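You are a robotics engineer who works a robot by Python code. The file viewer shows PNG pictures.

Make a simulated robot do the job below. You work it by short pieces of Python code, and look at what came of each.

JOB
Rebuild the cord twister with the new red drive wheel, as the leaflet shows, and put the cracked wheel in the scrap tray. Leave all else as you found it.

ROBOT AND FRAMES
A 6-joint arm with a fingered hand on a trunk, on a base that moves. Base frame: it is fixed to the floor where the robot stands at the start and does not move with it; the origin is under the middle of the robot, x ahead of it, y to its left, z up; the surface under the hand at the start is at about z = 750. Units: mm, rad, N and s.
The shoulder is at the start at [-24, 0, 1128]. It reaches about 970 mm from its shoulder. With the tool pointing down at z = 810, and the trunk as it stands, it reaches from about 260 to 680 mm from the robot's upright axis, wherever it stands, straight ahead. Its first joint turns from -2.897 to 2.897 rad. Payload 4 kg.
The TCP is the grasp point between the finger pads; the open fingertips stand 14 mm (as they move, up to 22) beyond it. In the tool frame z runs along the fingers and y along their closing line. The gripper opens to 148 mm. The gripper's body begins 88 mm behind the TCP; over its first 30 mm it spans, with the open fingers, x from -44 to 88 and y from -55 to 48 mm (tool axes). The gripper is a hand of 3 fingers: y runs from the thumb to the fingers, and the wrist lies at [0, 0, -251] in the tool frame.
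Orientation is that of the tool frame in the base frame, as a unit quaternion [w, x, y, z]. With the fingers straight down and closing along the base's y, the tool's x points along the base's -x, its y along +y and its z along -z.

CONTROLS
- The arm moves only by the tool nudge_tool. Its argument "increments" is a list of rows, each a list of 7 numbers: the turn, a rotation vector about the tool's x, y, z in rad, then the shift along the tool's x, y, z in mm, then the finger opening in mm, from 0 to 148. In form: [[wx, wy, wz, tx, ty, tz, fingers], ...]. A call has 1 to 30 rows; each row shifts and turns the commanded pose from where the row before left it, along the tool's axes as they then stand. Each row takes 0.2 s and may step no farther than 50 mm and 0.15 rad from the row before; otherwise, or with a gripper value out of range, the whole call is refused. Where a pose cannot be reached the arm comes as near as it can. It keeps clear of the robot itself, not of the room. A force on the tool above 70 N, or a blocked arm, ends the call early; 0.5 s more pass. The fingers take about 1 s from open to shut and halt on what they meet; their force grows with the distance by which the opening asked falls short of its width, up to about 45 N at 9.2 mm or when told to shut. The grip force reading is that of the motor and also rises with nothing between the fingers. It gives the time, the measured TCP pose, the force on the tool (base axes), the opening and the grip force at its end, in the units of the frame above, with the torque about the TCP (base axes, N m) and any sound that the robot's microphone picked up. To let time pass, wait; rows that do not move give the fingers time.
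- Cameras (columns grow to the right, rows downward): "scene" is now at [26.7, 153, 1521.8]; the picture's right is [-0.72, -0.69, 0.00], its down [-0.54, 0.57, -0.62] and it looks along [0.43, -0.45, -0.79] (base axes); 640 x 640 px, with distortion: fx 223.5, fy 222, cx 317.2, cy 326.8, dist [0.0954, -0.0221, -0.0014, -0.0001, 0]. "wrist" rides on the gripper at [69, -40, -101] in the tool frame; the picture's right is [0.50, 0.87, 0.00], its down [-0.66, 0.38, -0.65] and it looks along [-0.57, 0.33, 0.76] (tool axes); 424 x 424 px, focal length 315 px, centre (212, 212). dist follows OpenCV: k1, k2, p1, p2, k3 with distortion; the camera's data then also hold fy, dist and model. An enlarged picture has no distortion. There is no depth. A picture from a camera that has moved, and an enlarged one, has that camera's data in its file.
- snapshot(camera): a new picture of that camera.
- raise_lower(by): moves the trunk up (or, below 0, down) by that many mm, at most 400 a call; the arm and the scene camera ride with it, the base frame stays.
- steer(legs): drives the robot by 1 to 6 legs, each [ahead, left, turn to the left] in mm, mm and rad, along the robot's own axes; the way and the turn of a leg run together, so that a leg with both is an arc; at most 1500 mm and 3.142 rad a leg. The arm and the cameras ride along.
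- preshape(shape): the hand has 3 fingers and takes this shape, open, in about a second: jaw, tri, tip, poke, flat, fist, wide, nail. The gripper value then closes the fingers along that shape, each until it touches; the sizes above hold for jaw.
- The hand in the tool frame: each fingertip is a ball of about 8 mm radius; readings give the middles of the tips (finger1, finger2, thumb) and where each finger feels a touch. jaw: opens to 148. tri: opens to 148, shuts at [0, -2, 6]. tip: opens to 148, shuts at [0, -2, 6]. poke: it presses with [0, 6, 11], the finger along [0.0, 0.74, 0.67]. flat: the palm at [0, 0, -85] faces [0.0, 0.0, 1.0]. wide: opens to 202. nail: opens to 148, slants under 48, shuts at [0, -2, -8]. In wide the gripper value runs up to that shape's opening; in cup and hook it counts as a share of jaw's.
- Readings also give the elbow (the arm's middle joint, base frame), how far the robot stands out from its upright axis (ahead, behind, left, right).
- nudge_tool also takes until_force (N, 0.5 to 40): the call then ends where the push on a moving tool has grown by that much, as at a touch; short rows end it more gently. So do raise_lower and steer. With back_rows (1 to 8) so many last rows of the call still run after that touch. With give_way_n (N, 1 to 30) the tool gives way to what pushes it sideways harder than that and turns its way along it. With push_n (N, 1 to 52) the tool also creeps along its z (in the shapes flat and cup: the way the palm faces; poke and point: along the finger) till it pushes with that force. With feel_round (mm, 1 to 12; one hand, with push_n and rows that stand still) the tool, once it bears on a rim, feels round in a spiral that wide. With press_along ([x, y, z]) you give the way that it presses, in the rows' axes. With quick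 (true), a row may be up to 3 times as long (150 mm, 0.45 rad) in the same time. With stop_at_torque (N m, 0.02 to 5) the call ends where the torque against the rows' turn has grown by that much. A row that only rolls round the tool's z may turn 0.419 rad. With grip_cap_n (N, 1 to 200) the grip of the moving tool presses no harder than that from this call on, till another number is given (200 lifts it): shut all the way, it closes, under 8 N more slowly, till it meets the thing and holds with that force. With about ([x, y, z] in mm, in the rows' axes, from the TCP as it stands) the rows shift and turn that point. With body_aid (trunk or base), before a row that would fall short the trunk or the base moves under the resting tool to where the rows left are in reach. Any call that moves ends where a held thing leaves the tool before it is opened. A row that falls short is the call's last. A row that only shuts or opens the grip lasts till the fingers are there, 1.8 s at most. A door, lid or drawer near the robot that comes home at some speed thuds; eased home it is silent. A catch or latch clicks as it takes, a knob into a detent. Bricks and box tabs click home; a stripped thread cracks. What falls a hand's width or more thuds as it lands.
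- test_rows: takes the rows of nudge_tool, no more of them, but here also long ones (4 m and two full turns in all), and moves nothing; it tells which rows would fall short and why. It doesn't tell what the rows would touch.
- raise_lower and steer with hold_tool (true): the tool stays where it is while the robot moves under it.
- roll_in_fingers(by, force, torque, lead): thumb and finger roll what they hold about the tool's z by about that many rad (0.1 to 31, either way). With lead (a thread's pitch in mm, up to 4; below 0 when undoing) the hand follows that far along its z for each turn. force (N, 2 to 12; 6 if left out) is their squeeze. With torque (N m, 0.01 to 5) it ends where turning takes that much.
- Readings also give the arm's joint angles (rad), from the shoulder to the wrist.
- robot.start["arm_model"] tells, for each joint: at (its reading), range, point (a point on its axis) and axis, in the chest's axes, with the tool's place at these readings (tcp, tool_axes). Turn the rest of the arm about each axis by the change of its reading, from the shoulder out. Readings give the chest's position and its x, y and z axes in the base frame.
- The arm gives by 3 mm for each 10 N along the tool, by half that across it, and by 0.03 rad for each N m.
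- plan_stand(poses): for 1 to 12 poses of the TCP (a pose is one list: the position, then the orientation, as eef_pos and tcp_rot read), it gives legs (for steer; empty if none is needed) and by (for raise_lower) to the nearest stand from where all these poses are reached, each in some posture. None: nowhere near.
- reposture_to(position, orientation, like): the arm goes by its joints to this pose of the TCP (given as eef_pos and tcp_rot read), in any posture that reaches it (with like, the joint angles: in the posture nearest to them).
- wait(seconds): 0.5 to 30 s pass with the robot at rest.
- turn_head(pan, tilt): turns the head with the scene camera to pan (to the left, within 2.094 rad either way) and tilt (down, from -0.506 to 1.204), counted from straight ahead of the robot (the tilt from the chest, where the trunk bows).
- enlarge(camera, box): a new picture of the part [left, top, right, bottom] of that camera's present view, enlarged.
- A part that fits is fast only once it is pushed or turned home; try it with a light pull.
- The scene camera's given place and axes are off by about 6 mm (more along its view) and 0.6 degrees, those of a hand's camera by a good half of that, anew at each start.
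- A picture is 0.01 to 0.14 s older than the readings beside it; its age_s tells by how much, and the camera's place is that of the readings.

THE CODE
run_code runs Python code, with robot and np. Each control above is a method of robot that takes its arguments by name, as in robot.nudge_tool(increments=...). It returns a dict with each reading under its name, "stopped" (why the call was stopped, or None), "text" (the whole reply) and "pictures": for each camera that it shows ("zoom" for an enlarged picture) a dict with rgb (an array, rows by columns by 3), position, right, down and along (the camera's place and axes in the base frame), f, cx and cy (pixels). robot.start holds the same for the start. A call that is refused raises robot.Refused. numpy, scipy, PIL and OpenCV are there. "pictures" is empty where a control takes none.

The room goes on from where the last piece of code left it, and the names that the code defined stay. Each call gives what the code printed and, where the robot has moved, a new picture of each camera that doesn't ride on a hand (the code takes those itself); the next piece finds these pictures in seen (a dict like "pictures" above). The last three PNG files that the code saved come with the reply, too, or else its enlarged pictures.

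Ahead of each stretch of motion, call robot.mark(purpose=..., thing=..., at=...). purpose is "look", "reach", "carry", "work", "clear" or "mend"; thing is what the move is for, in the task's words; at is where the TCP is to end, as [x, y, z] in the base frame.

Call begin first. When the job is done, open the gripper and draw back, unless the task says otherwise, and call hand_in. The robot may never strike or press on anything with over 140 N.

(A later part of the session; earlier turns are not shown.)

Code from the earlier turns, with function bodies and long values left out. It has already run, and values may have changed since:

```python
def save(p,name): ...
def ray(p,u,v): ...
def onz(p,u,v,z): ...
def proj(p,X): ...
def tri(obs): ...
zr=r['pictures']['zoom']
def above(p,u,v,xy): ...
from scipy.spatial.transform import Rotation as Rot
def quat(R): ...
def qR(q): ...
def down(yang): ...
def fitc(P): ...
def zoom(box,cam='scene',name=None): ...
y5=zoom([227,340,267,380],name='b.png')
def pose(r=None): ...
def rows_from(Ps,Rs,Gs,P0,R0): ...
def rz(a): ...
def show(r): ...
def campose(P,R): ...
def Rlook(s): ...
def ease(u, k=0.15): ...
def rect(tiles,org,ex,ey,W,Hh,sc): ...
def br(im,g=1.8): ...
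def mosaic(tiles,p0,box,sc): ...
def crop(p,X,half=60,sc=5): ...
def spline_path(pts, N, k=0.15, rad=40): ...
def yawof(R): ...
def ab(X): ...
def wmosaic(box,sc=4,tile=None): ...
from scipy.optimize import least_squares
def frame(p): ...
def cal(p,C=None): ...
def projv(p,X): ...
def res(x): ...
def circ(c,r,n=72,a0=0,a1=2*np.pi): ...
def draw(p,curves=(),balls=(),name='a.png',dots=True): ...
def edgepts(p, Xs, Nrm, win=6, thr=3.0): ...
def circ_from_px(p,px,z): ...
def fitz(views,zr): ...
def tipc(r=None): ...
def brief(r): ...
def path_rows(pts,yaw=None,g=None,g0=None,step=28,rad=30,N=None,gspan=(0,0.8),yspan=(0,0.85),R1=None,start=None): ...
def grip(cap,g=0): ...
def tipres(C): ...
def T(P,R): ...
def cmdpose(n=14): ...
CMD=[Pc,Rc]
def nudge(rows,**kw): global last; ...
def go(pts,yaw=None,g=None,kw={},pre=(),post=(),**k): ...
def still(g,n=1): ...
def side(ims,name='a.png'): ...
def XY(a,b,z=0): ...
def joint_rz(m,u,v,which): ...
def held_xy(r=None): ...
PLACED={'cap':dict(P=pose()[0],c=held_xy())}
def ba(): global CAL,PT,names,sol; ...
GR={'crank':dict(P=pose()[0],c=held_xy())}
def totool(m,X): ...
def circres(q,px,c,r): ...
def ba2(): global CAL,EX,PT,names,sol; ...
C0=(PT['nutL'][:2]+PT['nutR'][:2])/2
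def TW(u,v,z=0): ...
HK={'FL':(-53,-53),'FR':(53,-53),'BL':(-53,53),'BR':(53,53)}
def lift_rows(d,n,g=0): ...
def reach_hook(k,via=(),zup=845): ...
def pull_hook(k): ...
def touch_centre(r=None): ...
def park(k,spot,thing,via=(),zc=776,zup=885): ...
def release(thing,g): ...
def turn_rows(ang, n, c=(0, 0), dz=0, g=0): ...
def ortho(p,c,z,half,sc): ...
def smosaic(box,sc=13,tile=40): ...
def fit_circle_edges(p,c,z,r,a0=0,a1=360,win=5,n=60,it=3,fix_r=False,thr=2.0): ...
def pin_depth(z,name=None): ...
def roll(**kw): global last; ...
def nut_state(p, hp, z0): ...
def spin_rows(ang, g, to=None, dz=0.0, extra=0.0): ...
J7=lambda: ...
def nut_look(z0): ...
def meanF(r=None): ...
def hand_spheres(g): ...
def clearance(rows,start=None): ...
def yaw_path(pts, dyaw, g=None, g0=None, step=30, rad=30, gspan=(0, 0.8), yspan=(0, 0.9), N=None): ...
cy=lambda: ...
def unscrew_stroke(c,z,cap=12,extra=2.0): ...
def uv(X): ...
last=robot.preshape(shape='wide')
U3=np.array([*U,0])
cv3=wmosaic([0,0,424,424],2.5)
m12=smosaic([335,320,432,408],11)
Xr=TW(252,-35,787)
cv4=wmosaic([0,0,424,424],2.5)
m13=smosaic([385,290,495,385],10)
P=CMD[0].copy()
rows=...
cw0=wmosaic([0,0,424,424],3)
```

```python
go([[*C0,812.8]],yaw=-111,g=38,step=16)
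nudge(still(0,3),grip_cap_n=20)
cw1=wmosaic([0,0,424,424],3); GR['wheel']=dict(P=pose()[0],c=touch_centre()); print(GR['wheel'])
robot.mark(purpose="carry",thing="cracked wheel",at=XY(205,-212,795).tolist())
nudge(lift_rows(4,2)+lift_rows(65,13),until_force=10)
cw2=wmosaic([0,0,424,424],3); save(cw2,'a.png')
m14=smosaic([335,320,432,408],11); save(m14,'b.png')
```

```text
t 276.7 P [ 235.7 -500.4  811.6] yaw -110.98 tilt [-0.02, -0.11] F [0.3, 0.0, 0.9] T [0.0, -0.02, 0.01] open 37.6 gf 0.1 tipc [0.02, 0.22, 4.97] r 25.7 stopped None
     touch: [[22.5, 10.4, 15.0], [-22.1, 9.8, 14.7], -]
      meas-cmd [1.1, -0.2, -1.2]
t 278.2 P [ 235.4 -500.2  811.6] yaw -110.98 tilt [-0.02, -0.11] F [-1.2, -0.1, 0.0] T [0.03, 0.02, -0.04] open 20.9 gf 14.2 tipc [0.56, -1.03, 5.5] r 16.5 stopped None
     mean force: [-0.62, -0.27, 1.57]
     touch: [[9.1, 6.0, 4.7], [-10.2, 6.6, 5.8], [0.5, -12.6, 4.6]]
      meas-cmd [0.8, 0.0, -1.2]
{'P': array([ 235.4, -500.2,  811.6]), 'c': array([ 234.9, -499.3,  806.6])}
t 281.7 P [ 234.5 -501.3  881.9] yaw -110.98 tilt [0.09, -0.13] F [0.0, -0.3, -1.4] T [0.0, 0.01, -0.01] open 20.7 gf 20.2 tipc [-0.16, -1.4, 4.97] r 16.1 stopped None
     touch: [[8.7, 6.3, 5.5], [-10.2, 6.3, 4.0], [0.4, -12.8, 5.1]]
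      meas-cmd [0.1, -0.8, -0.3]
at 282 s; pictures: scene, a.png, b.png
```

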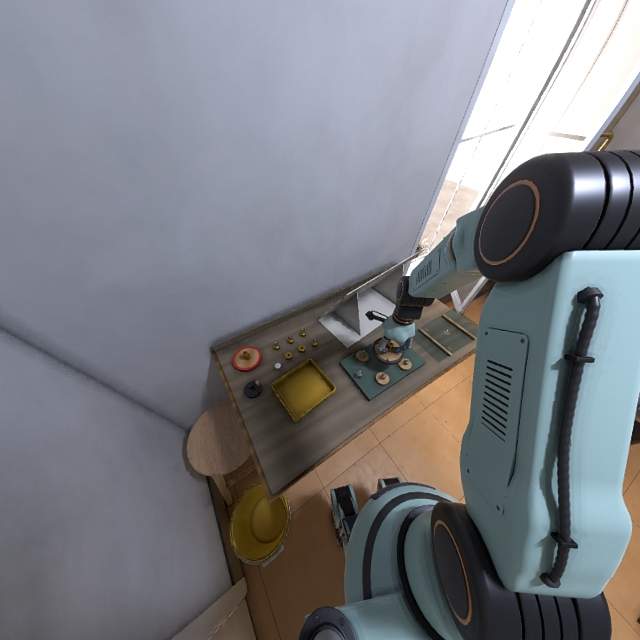

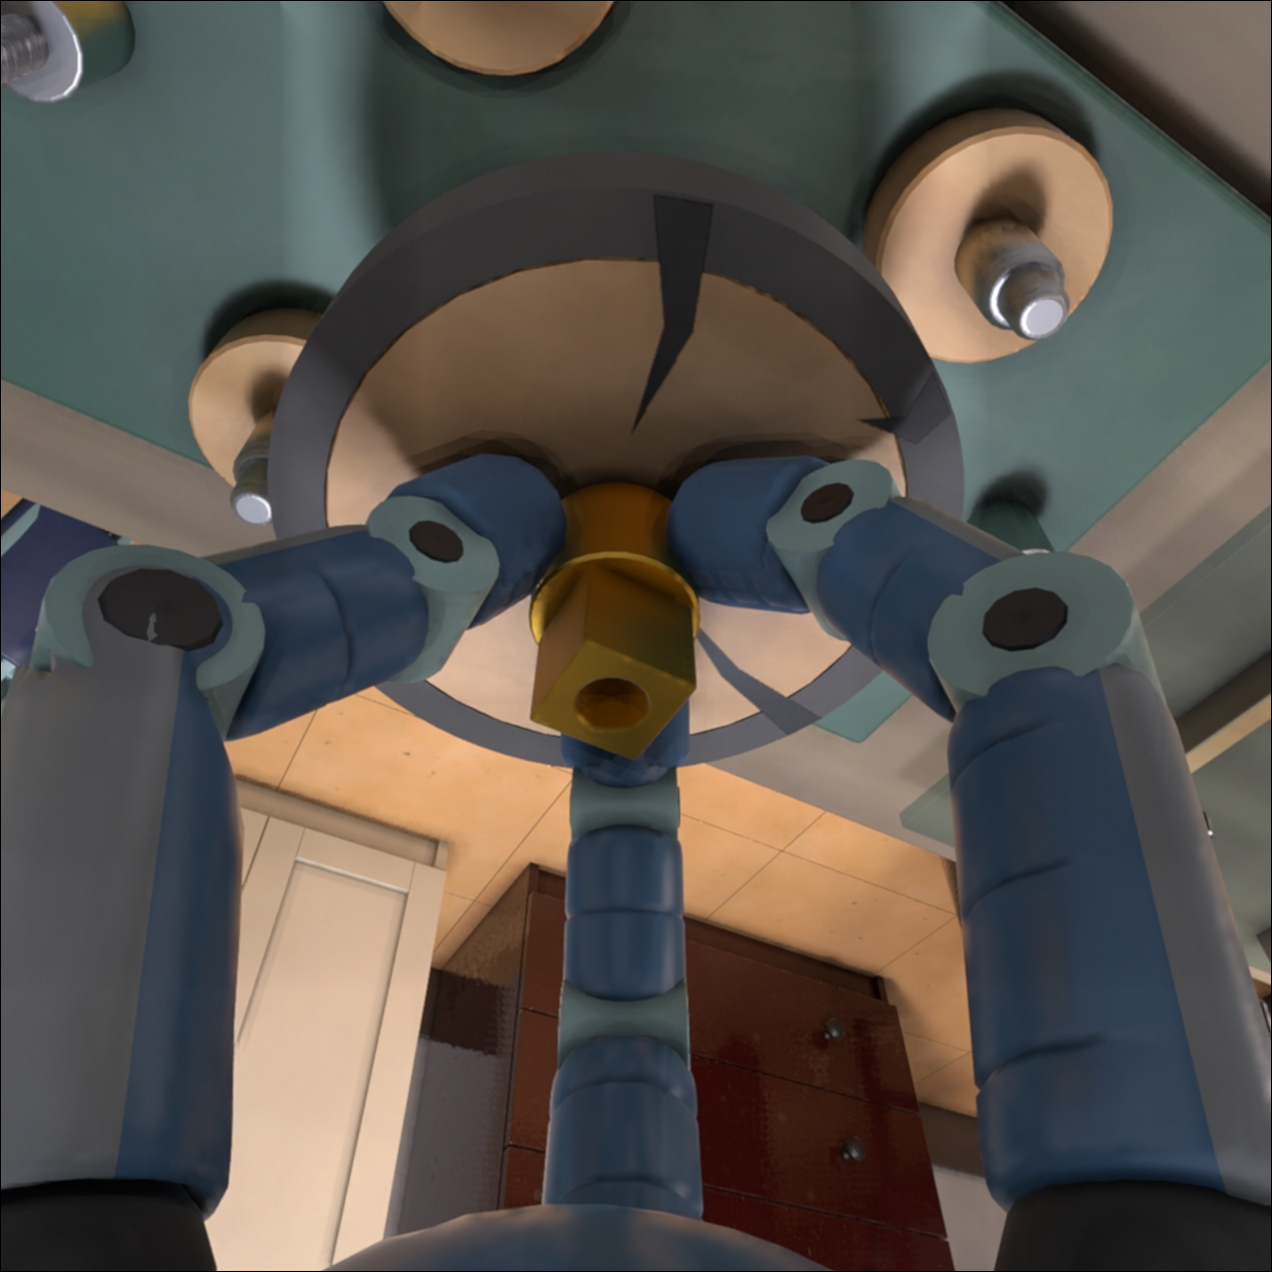

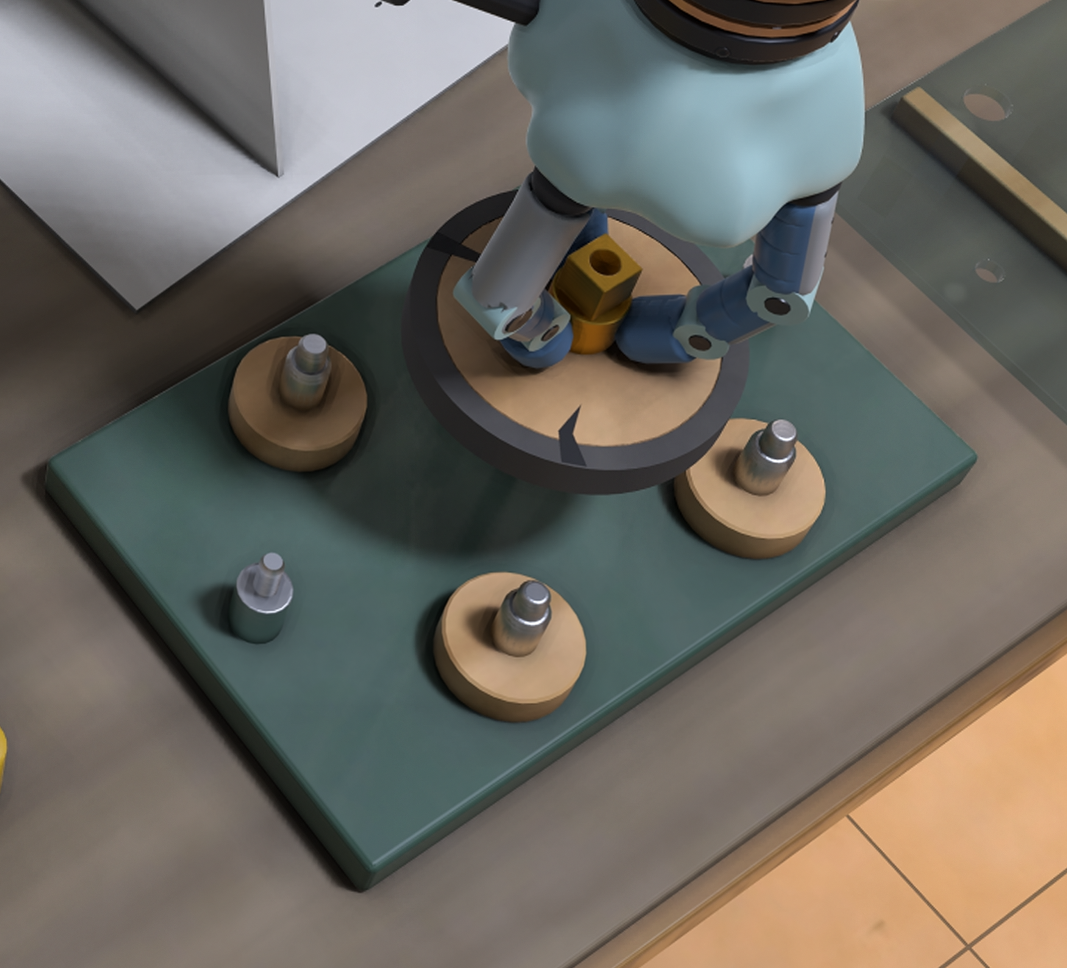

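```python
X=XY(205,-212); P=CMD[0].copy()
rows=path_rows([[P[0],P[1],890],[X[0],X[1],880],[X[0],X[1],803]],yaw=-85,start=tuple(CMD),step=30,rad=[8,40],yspan=(0.1,0.85)); print(len(rows),clearance(rows))
assert clearance(rows)[0]>20
nudge(rows); nudge([[0,0,0,0,0,2,0]]*9,until_force=3); assert last['stopped']
release('cracked wheel',40)
cw3=wmosaic([0,0,424,424],2); 
RED=np.array([651.,-215]); P=CMD[0].copy()
robot.mark(purpose="reach",thing="red drive wheel",at=[651,-215,793])
go([[P[0],P[1],862],[*RED,868],[*RED,835]],yaw=-47,g=42,step=28,rad=[35,30],yspan=(0.15,0.85))
rw0=wmosaic([60,20,370,330],4); save(cw3,'b.png'); save(rw0,'a.png')
```

```text
16 (55, 2, 0)
t 285.2 P [ 405.3 -245.9  803.5] yaw -85.19 tilt [0.0, -0.11] F [-0.2, -0.1, -2.4] T [0.01, -0.02, -0.02] open 21.5 gf 20.0 tipc [-0.54, -0.21, 5.2] r 16.4 stopped None
     touch: [[10.1, 6.1, 5.3], [-10.4, 5.6, 4.8], [-1.0, -13.1, 5.2]]
      meas-cmd [0.4, 0.7, 0.5]
t 286.7 P [ 406.8 -247.9  795.2] yaw -85.07 tilt [0.0, -0.11] F [-0.4, 0.3, 0.0] T [-0.02, 0.02, 0.01] open 21.5 gf 20.5 tipc [-0.66, -0.28, 5.0] r 16.3 stopped stopped in row 5: the force on the tool changed by as much as was asked; the commanded pose now lies on the row's line, as far along as the tool got
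     touch: [[9.6, 5.9, 5.3], [-10.4, 6.1, 6.0], [0.4, -13.2, 4.8]]
     stopped in row 5: the force on the tool changed by as much as was asked; the commanded pose now lies on the row's line, as far along as the tool got
      meas-cmd [1.6, -1.5, -1.4]
t 288.0 P [ 406.8 -247.9  795.2] yaw -85.07 tilt [0.12, -0.11] F [-0.4, 0.1, 0.2] T [-0.05, 0.01, -0.01] open 44.9 gf 20.3 tipc [-1.59, 2.85, 4.97] r 29.7 stopped None
     mean force: [-0.02, 0.04, 0.86]
      meas-cmd [1.6, -1.5, -1.4]
t 291.5 P [ 650.9 -215.4  834.6] yaw -47.44 tilt [-0.19, 0.17] F [0.2, 0.2, -0.9] T [0.02, -0.01, -0.02] open 40.3 gf 0.1 tipc [0.21, 0.54, 6.07] r 28.2 stopped None
      meas-cmd [-0.1, -0.4, -0.4]
at 291 s; pictures: scene, b.png, a.png
```

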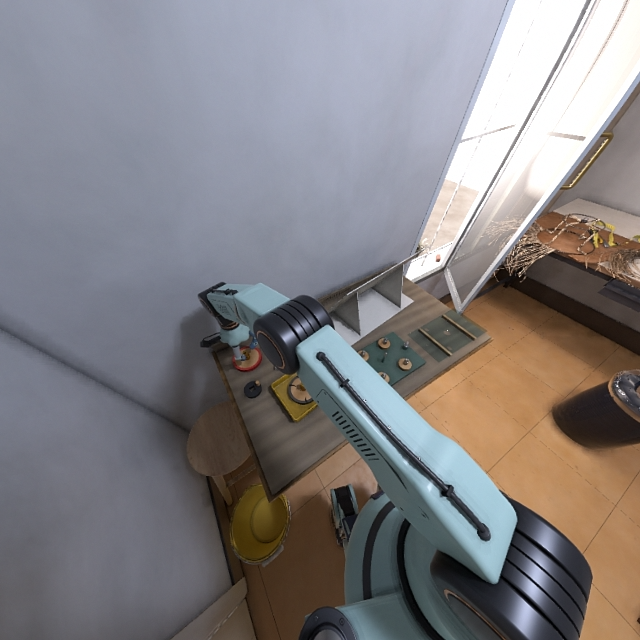

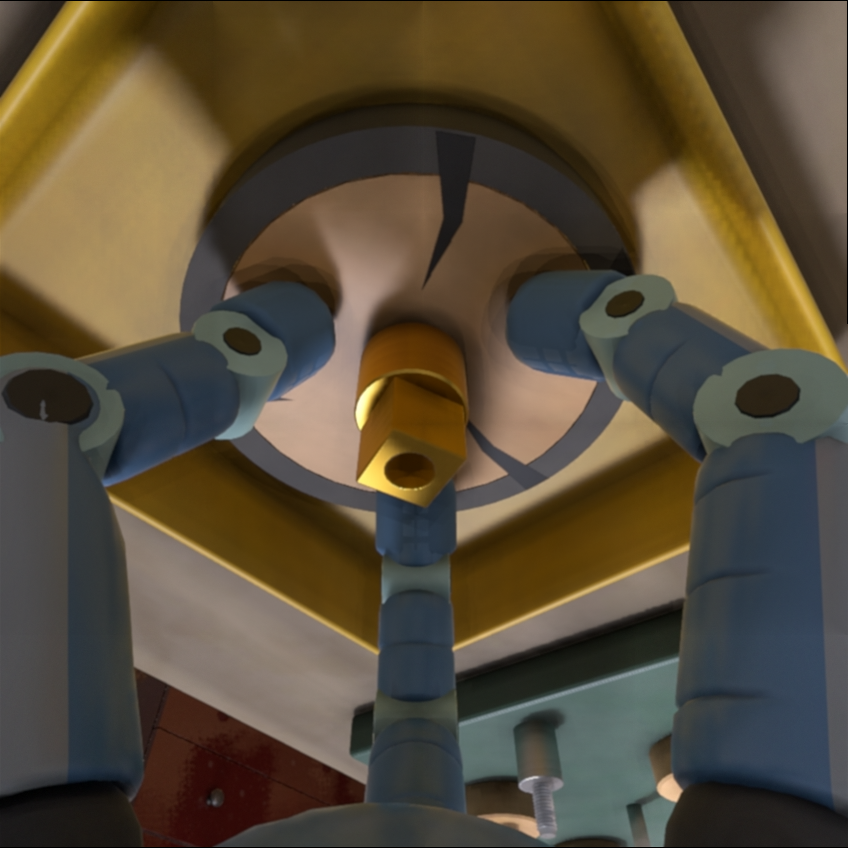

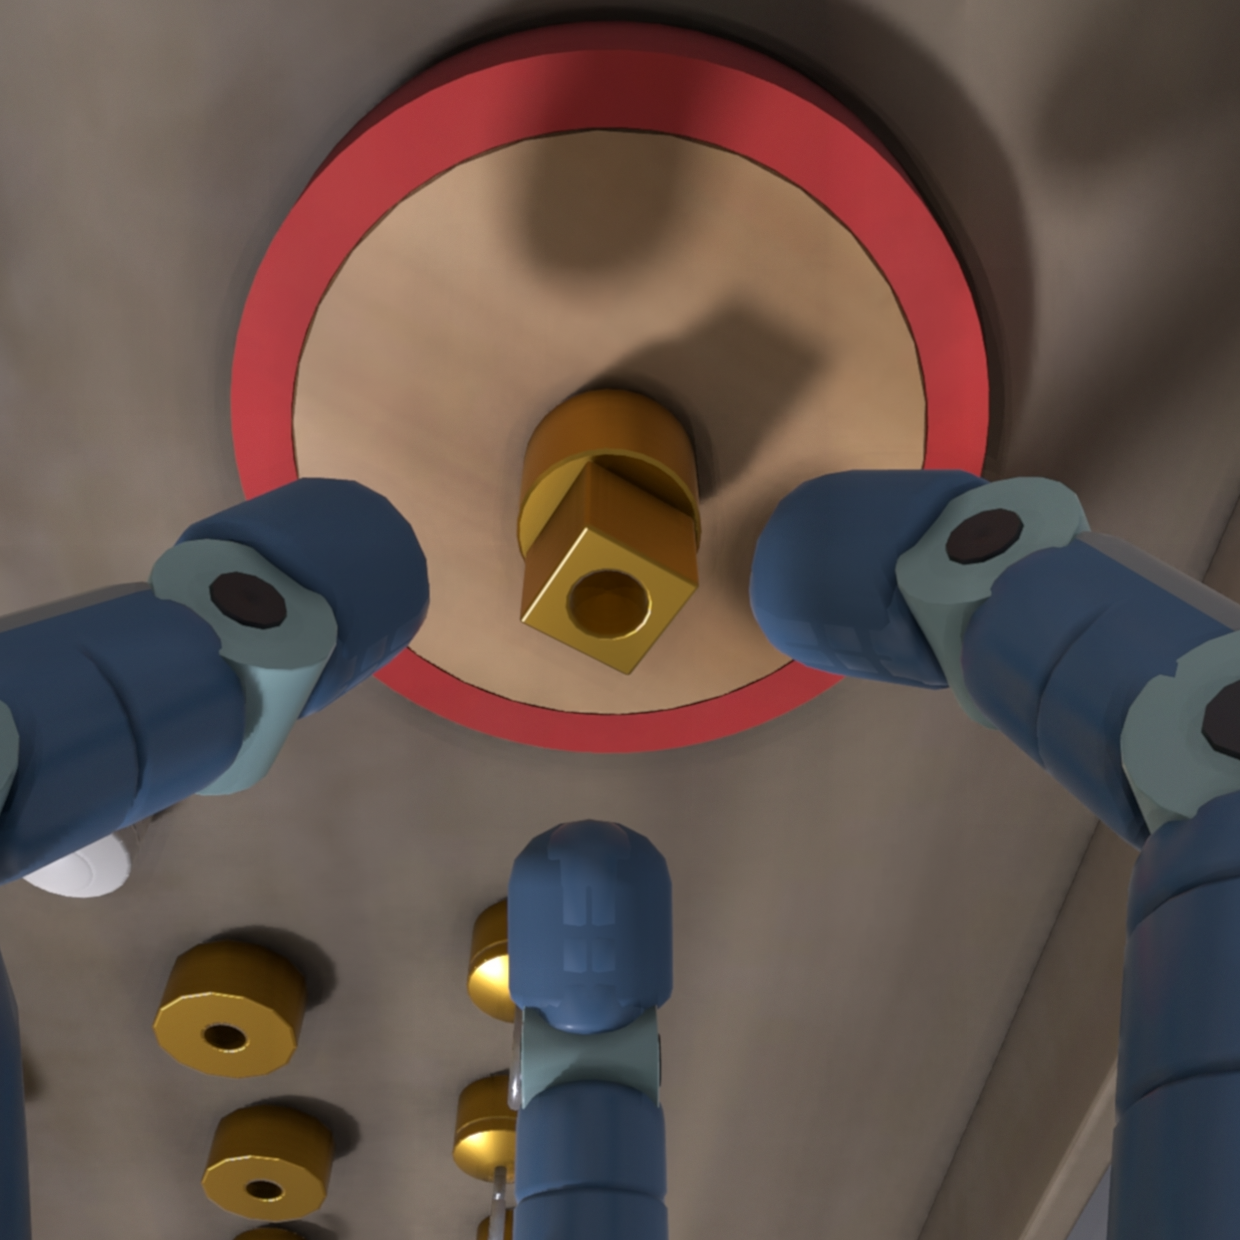

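```python
q=cal(rw0)
for z in (775,776,777):
    c0=onz(q,610,440,z); c0=np.array([*RED+[1.5,-0.5],z])
    c1,r1,e1,n1_=fit_circle_edges(rw0,fitc([onz(q,u,v,z) for u,v in ((232,400),(610,50),(989,400),(610,752))])[0],z,52,win=8,n=90)
    print(z,c1,round(r1,2),round(e1,3))
for z in (807,808,809):
    sq=[onz(q,u,v,z) for u,v in ((587,528),(696,587),(627,673),(523,620))]; print(z,np.mean(sq,0),[float(round(np.degrees(np.arctan2(*(sq[i-1]-sq[i])[1::-1]))%90,1)) for i in range(4)],np.linalg.norm(sq[0]-sq[2]).round(2)/2**.5)
print(fit_circle_edges(rw0,np.mean(sq,0),809,4.5,win=6))
```

```text
775 [ 652.8 -214.4] 52.18 0.044
776 [ 652.9 -213.9] 51.86 0.043
777 [ 653.1 -213.4] 51.54 0.043
807 [ 652.5 -215.8  807. ] [40.6, 40.9, 40.1, 40.5] 15.20279579551077
808 [ 652.7 -215.2  808. ] [40.6, 40.9, 40.1, 40.5] 15.082587642709056
809 [ 652.9 -214.5  809. ] [40.6, 40.9, 40.1, 40.5] 14.969450557719211
(array([ 652.7, -214.5]), np.float64(4.917805448271445), np.float64(0.02719384126644986), 60)
at 291 s; pictures: none, as the robot has not moved
```

```python
go([[652.9,-214.0,793.6]],yaw=-47,g=38,step=16)
nudge(still(0,3),grip_cap_n=22)
rw1=wmosaic([60,20,370,330],3); P=CMD[0].copy()
rows=path_rows([[P[0],P[1],885],[*C0,900],[*C0,879]],yaw=-108.6,start=tuple(CMD),step=28,rad=[35,18],yspan=(0.12,0.88)); print(len(rows),clearance(rows))
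assert clearance(rows)[0]>20
robot.mark(purpose="carry",thing="red drive wheel",at=[C0[0],C0[1],813])
nudge(rows)
rw2=wmosaic([0,0,424,424],3); save(rw2,'a.png')
m15=smosaic([335,320,432,408],11); save(m15,'b.png')
```

```text
t 292.6 P [ 653.3 -214.7  792.9] yaw -47.44 tilt [-0.19, 0.17] F [0.5, 0.9, 0.7] T [-0.03, -0.01, 0.02] open 37.0 gf 0.1 tipc [0.68, 0.07, 6.1] r 25.9 stopped None
      meas-cmd [0.4, -0.7, -0.7]
t 294.4 P [ 652.3 -214.7  792.3] yaw -47.44 tilt [-0.19, 0.17] F [-0.2, 0.3, 0.2] T [0.0, 0.0, -0.02] open 19.8 gf 22.4 tipc [0.65, 0.69, 5.17] r 16.6 stopped None
     mean force: [0.16, 0.1, 0.24]
     touch: [[11.0, 6.2, 5.0], [-10.1, 6.0, 5.3], [1.0, -11.7, 5.1]]
      meas-cmd [-0.6, -0.7, -1.3]
27 (37, 21, 0)
t 300.1 P [ 234.8 -500.1  879.1] yaw -108.53 tilt [-0.26, -0.19] F [-0.1, -0.1, -1.1] T [-0.04, -0.03, 0.0] open 19.8 gf 22.0 tipc [0.45, -0.26, 5.27] r 16.8 stopped None
     touch: [[11.3, 5.6, 4.6], [-9.6, 5.3, 4.7], [0.9, -11.7, 4.8]]
      meas-cmd [0.2, 0.1, 0.1]
at 300 s; pictures: scene, a.png, b.png
```

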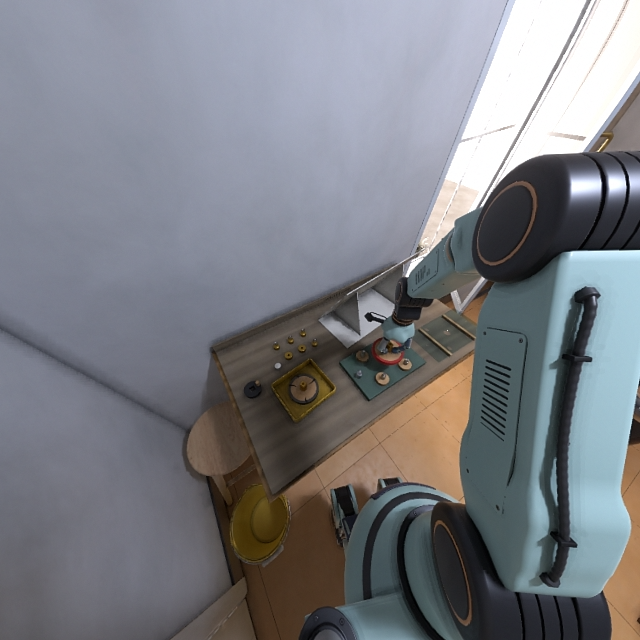

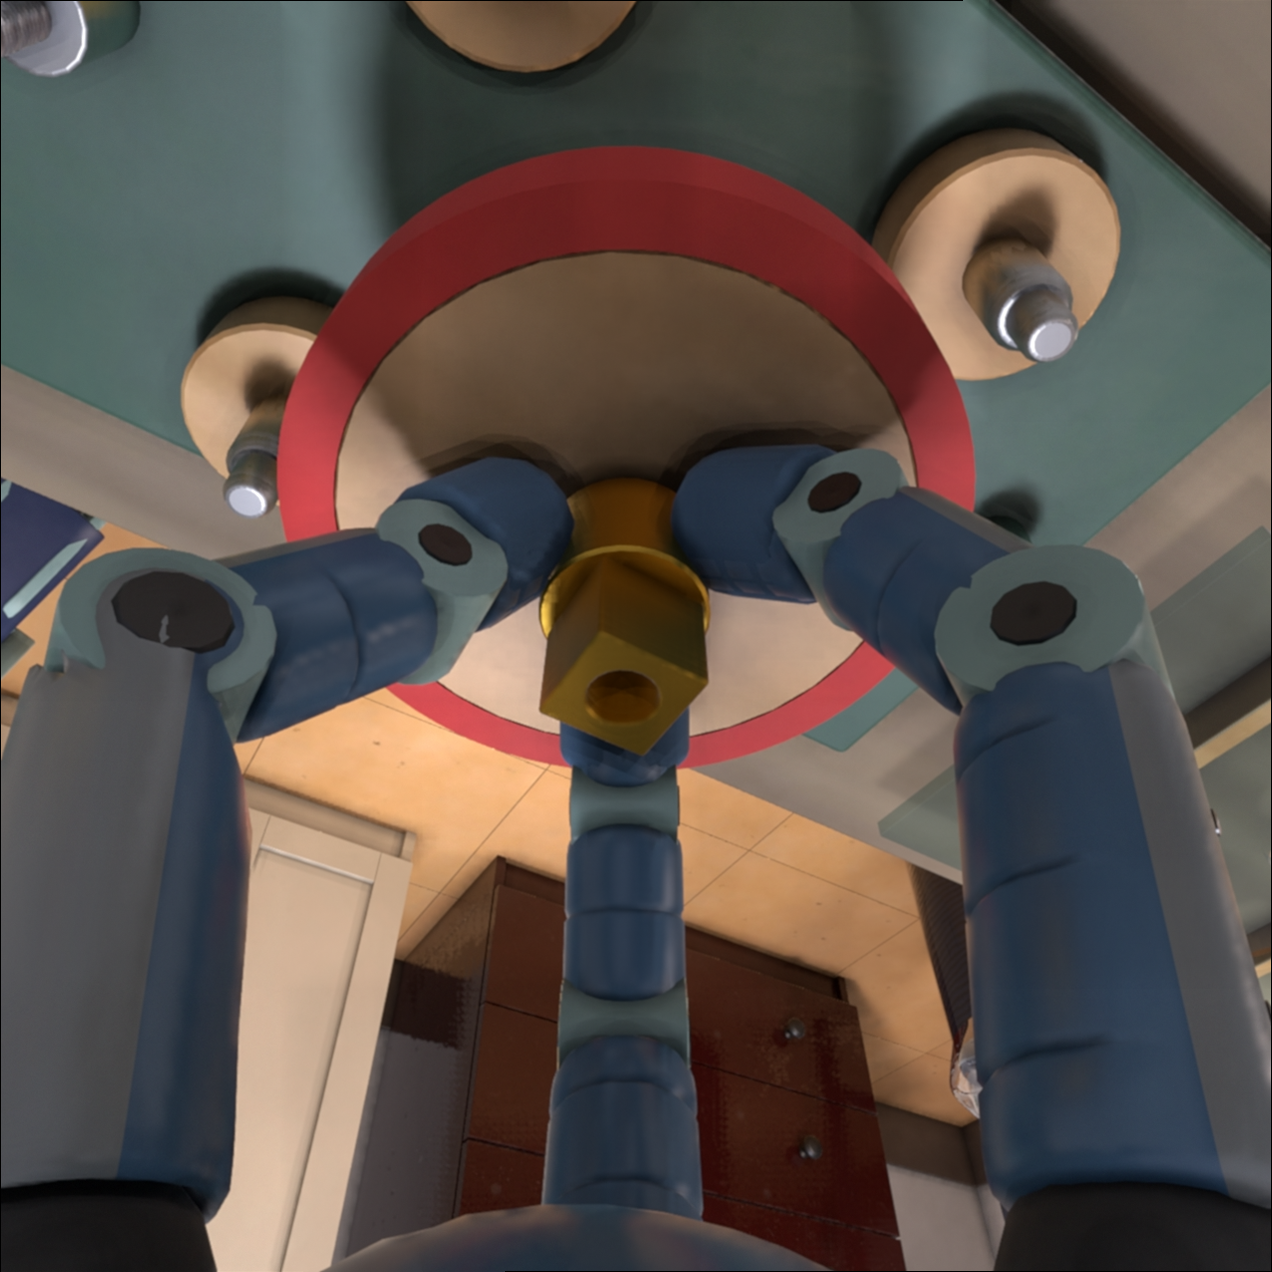

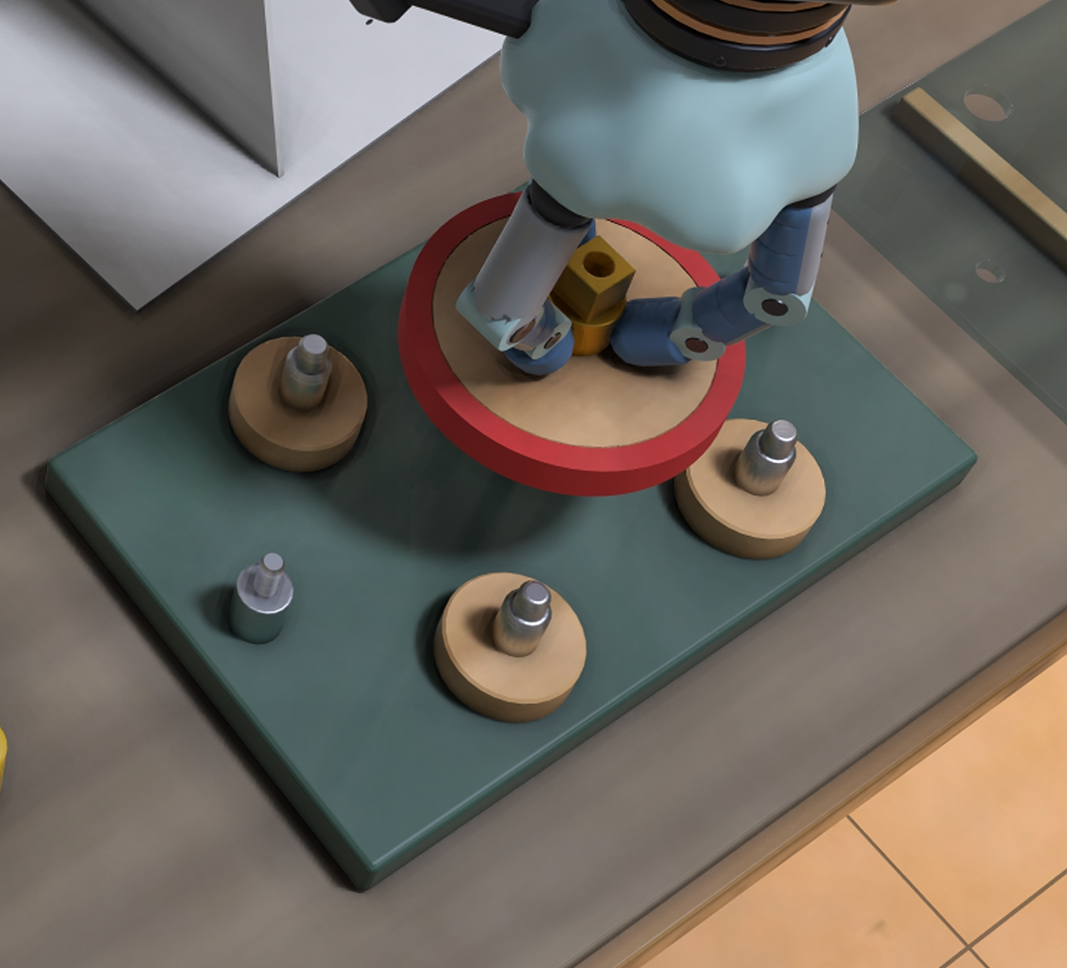

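```python
def fit_model(p,circles,x0=(0,0,0),wins=(8,4,3),free=(0,1,2),tilt=False,thr=2.5,dbg=None):
    # circles: (centre, r, a0, a1); fits one common shift (and tilt about their mean) to the picture's edges
    q=cal(p); x=np.zeros(5); x[:3]=x0; cm=np.mean([c[0] for c in circles],0); fr=list(free)+([3,4] if tilt else [])
    def tf(X,x): return (X-cm)@Rot.from_rotvec([x[3],x[4],0]).as_matrix().T+cm+x[:3]
    for win in wins:
        A=[];Tn=[];O_=[]
        for c,r,a0,a1 in circles:
            n=max(16,int((a1-a0)/360*min(120,8*r))); t=np.radians(np.linspace(a0,a1,n,endpoint=False)); N=np.c_[np.cos(t),np.sin(t),0*t]; X=np.array(c)+r*N
            for i,u,v in edgepts(p,tf(X,x),N,win=win,thr=thr): A.append(X[int(i)]);Tn.append(np.cross(N[int(i)],[0,0,1.]));O_.append((u,v))
        A,Tn,O_=map(np.array,(A,Tn,O_))
        def f(y):
            xx=x.copy(); xx[fr]=y; Uv=projv(q,tf(A,xx)); Tt=projv(q,tf(A+0.1*Tn,xx))-Uv; Tt/=np.linalg.norm(Tt,axis=1)[:,None]
            return (O_-Uv)[:,0]*Tt[:,1]-(O_-Uv)[:,1]*Tt[:,0]
        s=least_squares(f,x[fr],loss='cauchy',f_scale=0.7,x_scale=[1 if i<3 else 0.02 for i in fr]); x[fr]=s.x
    if dbg: draw(p,[tf(A,x)],name=dbg)
    return x,round(float(np.median(np.abs(s.fun))),2),round(float(np.mean(np.abs(s.fun)<1.2)),2)
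def whirl_circles(keys=HK): return [(TW(*HK[k],795.3),22.2,0,360) for k in keys]
np.set_printoptions(precision=2,suppress=True)
for nm,p in (('cw0',cw0),('cw1',cw1),('cw2',cw2),('rw2',rw2)):
    tw_=fit_model(p,whirl_circles(['BL','BR','FL']),wins=(12,6,3,3))
    zt=796.3 if nm in('cw0','cw1') else p['tcp'][0][2]-15.8
    wh=fit_model(p,[(np.array([*C0,zt]),43.4,0,360),(np.array([*C0,zt]),52.0,0,360)],wins=(10,5,3,3),tilt=True)
    print(nm,'twister',tw_[0][:3],tw_[1:],'wheel',wh[0][:3],np.degrees(wh[0][3:]),wh[1:],'wheel-twister',(wh[0]-tw_[0])[:2])
for nm,p,pts in (('cw0',cw0,dict(BR=(1087,377),FR=(712,768))),('cw2',cw2,dict(BR=(1043,318),FL=(253,508))),('rw2',rw2,dict(BR=(1050,340),FL=(246,499)))):
    print(nm,{k:(onz(cal(p),*px,826)-TW(*HK[k],826))[:2] for k,px in pts.items()})
```

```text
cw0 twister [-0.69  0.94  0.34] (0.89, 0.59) wheel [-1.02  0.79  0.04] [-0.   -0.13] (0.34, 0.96) wheel-twister [-0.34 -0.15]
cw1 twister [-0.02  1.09 -0.49] (0.63, 0.74) wheel [0.36 1.11 0.04] [ 0.04 -0.16] (0.43, 0.9) wheel-twister [0.38 0.03]
cw2 twister [ 0.11 -0.23  1.14] (0.95, 0.59) wheel [-0.91 -0.35 -0.98] [-0.34 -0.17] (0.44, 0.88) wheel-twister [-1.02 -0.12]
rw2 twister [-0.59  0.87  0.13] (0.54, 0.73) wheel [-0.94  0.19 -0.94] [-0.74  0.91] (0.43, 0.9) wheel-twister [-0.35 -0.68]
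cw0 {'BR': array([-1.26,  0.88]), 'FR': array([-0.39,  1.28])}
cw2 {'BR': array([-0.47, -0.77]), 'FL': array([ 0.42, -0.05])}
rw2 {'BR': array([-1.  ,  1.01]), 'FL': array([-0.07,  0.59])}
at 300 s; pictures: none, as the robot has not moved
```

```python
def down_rows(dxy,steps,g=0):
    P,R=CMD; Ps=[]; z=0
    for i,s_ in enumerate(steps):
        z+=s_; k=min(1,(i+1)/2); Ps.append(P+np.array([dxy[0]*k,dxy[1]*k,-z]))
    return rows_from(Ps,[R]*len(Ps),[g]*len(Ps),P,R)
robot.mark(purpose="carry",thing="red drive wheel",at=[C0[0],C0[1],812.5])
nudge(down_rows((0.4,0.8),[2,3,3,3]+[5]*9+[3,3,3,2,2,2,2]),until_force=5)
rw3=wmosaic([0,0,424,424],3); save(rw3,'a.png')
```

```text
t 304.5 P [ 233.9 -499.2  812.3] yaw -108.76 tilt [0.0, -0.0] F [-0.2, 0.1, 0.6] T [0.02, -0.02, 0.02] open 20.0 gf 22.1 tipc [0.45, -0.26, 5.27] r 16.8 stopped stopped in row 19: the force on the tool changed by as much as was asked; the commanded pose now lies on the row's line, as far along as the tool got
     touch: [[11.3, 5.0, 5.4], [-7.9, 4.9, 4.7], [1.6, -11.4, 5.2]]
     stopped in row 19: the force on the tool changed by as much as was asked; the commanded pose now lies on the row's line, as far along as the tool got
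      meas-cmd [-0.3, -0.0, -0.6]
at 304 s; pictures: scene, a.png
```

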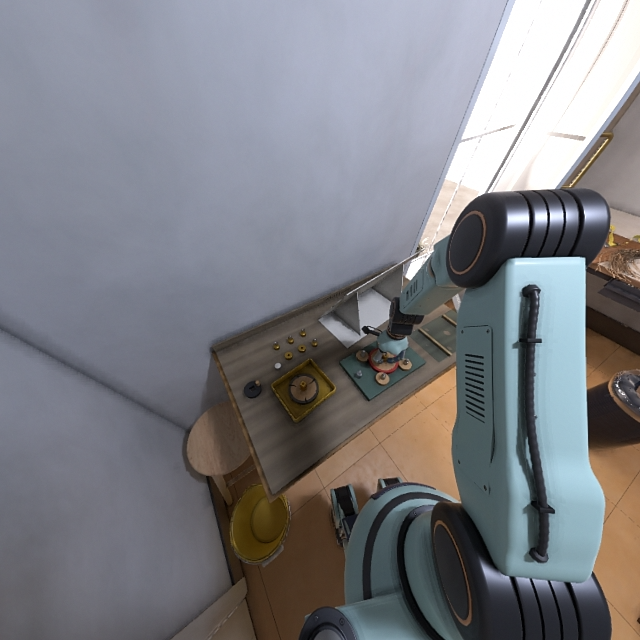

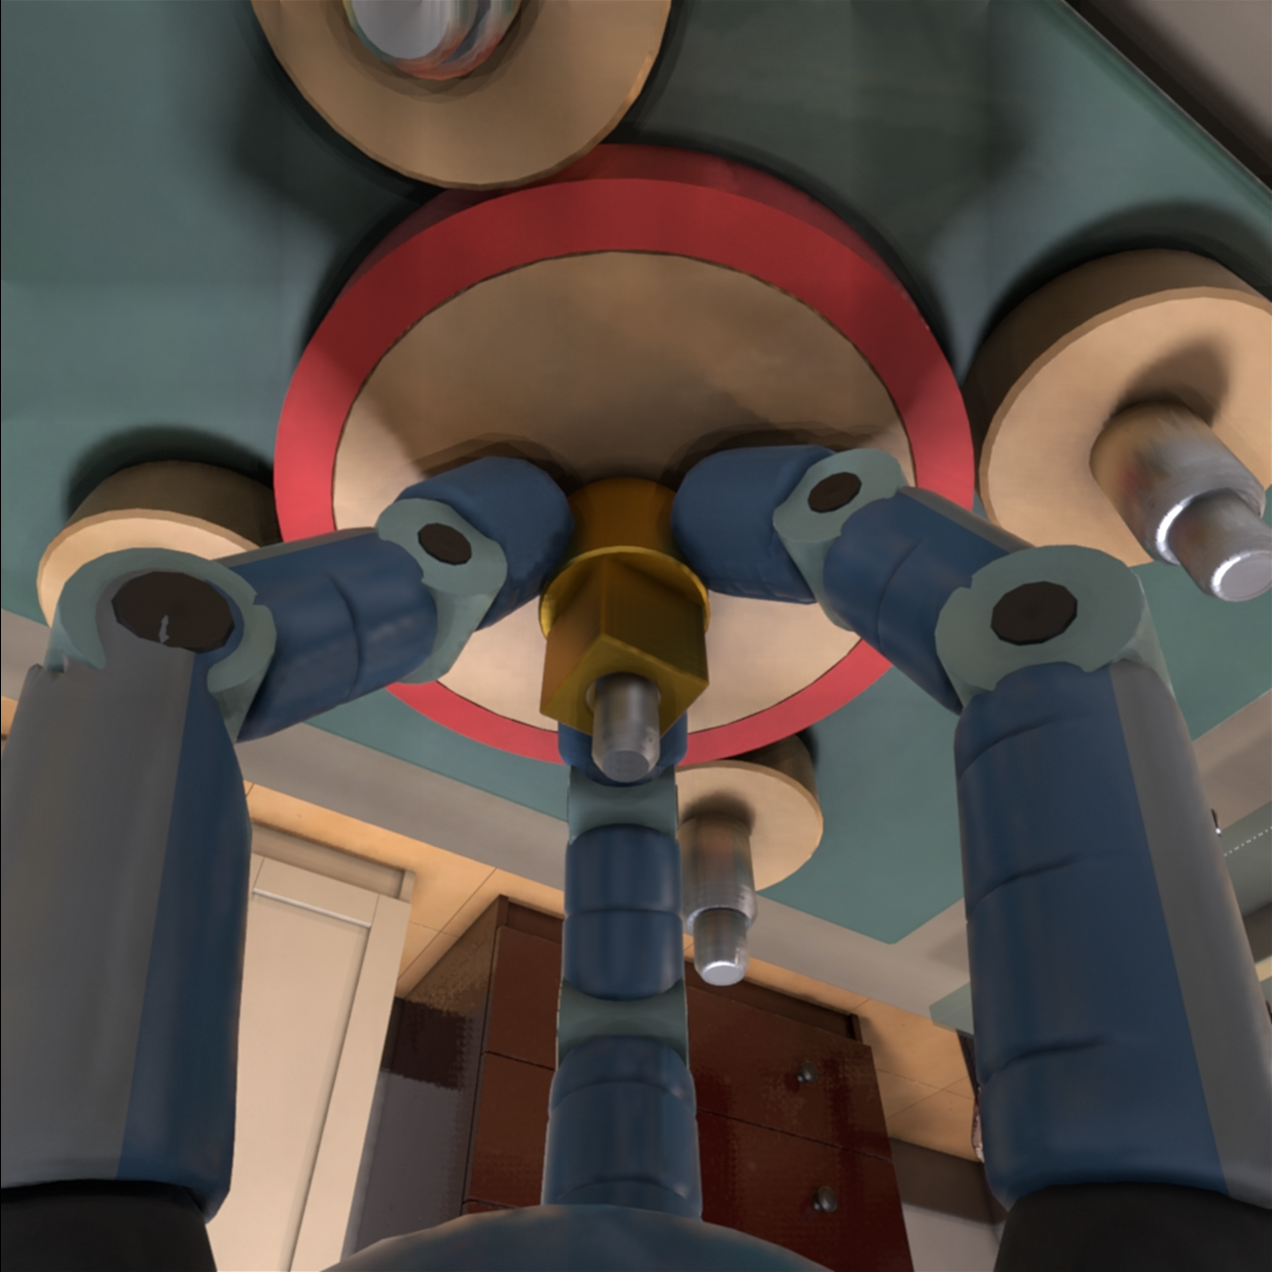

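```python
release('red drive wheel',40)
P=CMD[0].copy(); Xc=np.array([111.3,-723.0,777.6])
rows=path_rows([[P[0],P[1],880],[Xc[0],Xc[1],865],Xc],yaw=-111,g=188,start=tuple(CMD),step=27,rad=[22,40],gspan=(0.17,0.62)); print(len(rows),clearance(rows))
assert clearance(rows)[0]>20
robot.mark(purpose="reach",thing="clear cover",at=Xc.tolist())
nudge(rows); print(last['fingertips'])
cv6=wmosaic([0,0,424,424],2.5)
assert 'touch' not in last['text']
nudge(still(150,4),grip_cap_n=22); print(last['fingertips'])
cv7=wmosaic([0,0,424,424],2.5); save(cv7,'a.png')
m16=smosaic([335,290,495,408],8); save(m16,'b.png')
```

```text
t 306.0 P [ 234.4 -499.6  811.3] yaw -108.89 tilt [-0.02, -0.11] F [1.1, -0.2, 0.5] T [0.0, 0.02, 0.03] open 40.1 gf 0.1 tipc [0.16, -0.62, 5.3] r 25.7 stopped None
     mean force: [0.09, -0.09, 0.64]
     touch: [-, [-20.9, 10.7, 14.2], -]
      meas-cmd [0.2, -0.4, -1.6]
18 (73, 3, 0)
t 310.0 P [ 111.  -723.4  778.8] yaw -110.98 tilt [0.09, -0.13] F [-0.7, 0.7, 0.0] T [-0.02, -0.01, -0.02] open 188.8 gf 0.0 tipc [0.51, 0.03, -7.23] r 101.7 stopped None
      meas-cmd [-0.3, -0.4, 1.2]
[[88.2, 51.6, -7.2], [-88.1, 50.0, -7.0], [-0.6, -101.7, -7.5]]
t 311.5 P [ 112.4 -722.4  779.6] yaw -110.98 tilt [0.07, -0.25] F [-0.1, 1.6, 5.1] T [-0.05, 0.01, -0.02] open 167.2 gf 21.4 tipc [-0.45, 4.05, 0.43] r 88.8 stopped None
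     mean force: [0.12, 0.23, 2.31]
     touch: [[75.3, 43.0, -1.8], [-75.3, 42.7, -2.8], [0.2, -79.7, -0.9]]
      meas-cmd [1.1, 0.6, 2.0]
[[78.8, 44.0, -1.2], [-79.9, 43.6, 0.2], [-0.1, -84.7, 2.3]]
at 312 s; pictures: scene, a.png, b.png
```

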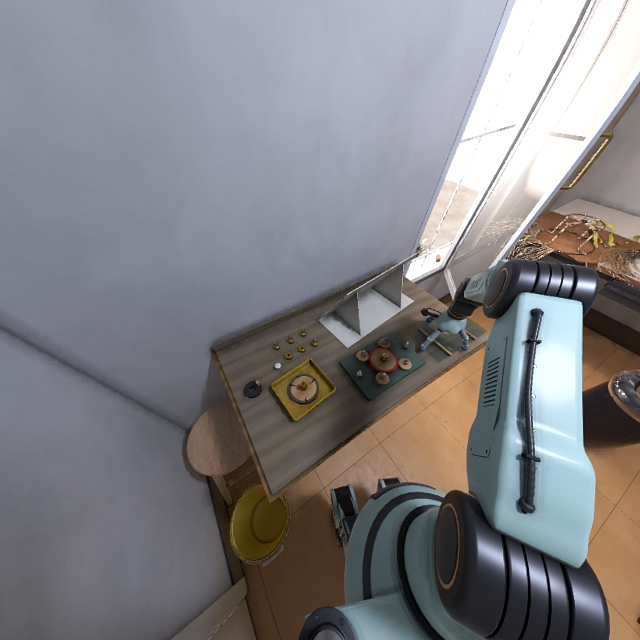

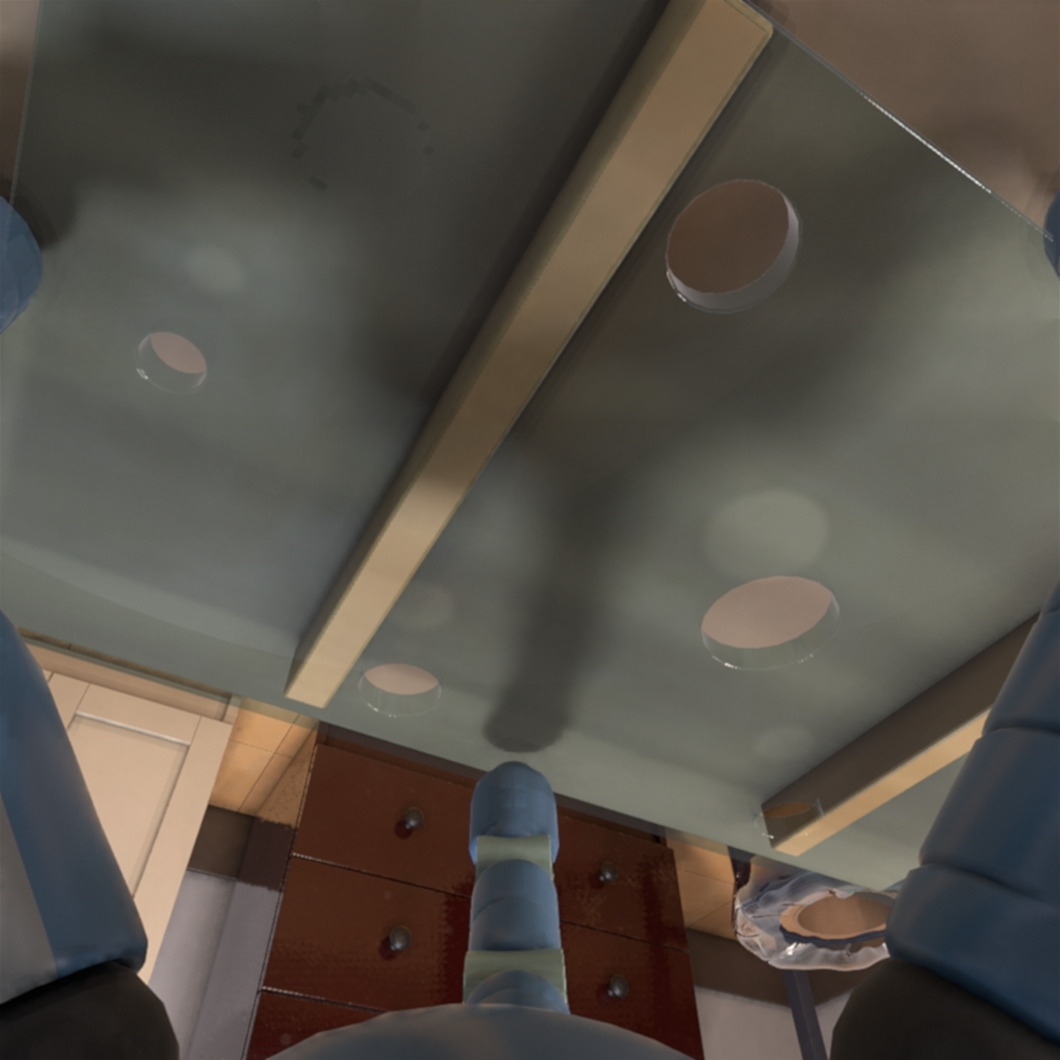

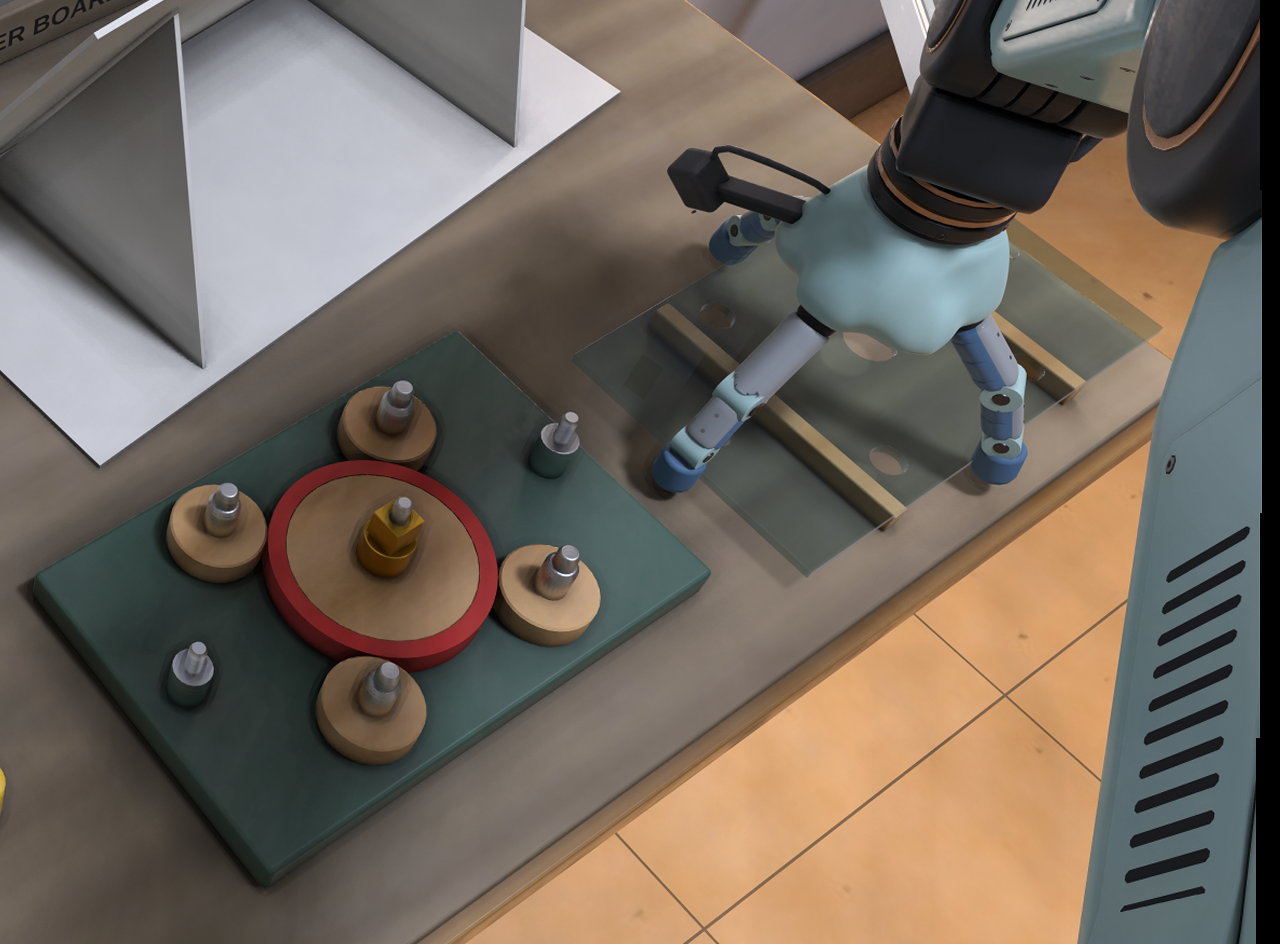

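```python
P=CMD[0].copy(); Xg=TW(-54.2,0,838.5)
rows=path_rows([[P[0],P[1],864],[Xg[0],Xg[1],866],Xg],yaw=-111,start=tuple(CMD),step=21,rad=[25,12]); print(len(rows),clearance(rows))
robot.mark(purpose="carry",thing="clear cover",at=TW(-54.2,0,809).tolist())
nudge(rows); print(last['fingertips'])
cv8=wmosaic([0,0,424,424],3.5); save(cv8,'a.png')
m17=smosaic([335,315,435,408],11); save(m17,'b.png')
```

```text
25 (75, 20, 0)
t 317.0 P [ 255.  -448.7  837.1] yaw -110.87 tilt [-0.09, 0.13] F [-0.2, -0.1, -2.6] T [0.17, -0.04, 0.0] open 167.3 gf 22.0 tipc [1.13, 4.65, 1.6] r 88.9 stopped None
     touch: [[75.8, 43.8, 0.0], [-74.9, 44.6, 0.5], [-0.1, -78.8, 1.3]]
      meas-cmd [1.0, 0.9, -1.4]
[[80.8, 44.0, 0.3], [-78.3, 44.5, 1.0], [0.0, -84.2, 3.5]]
at 317 s; pictures: scene, a.png, b.png
```

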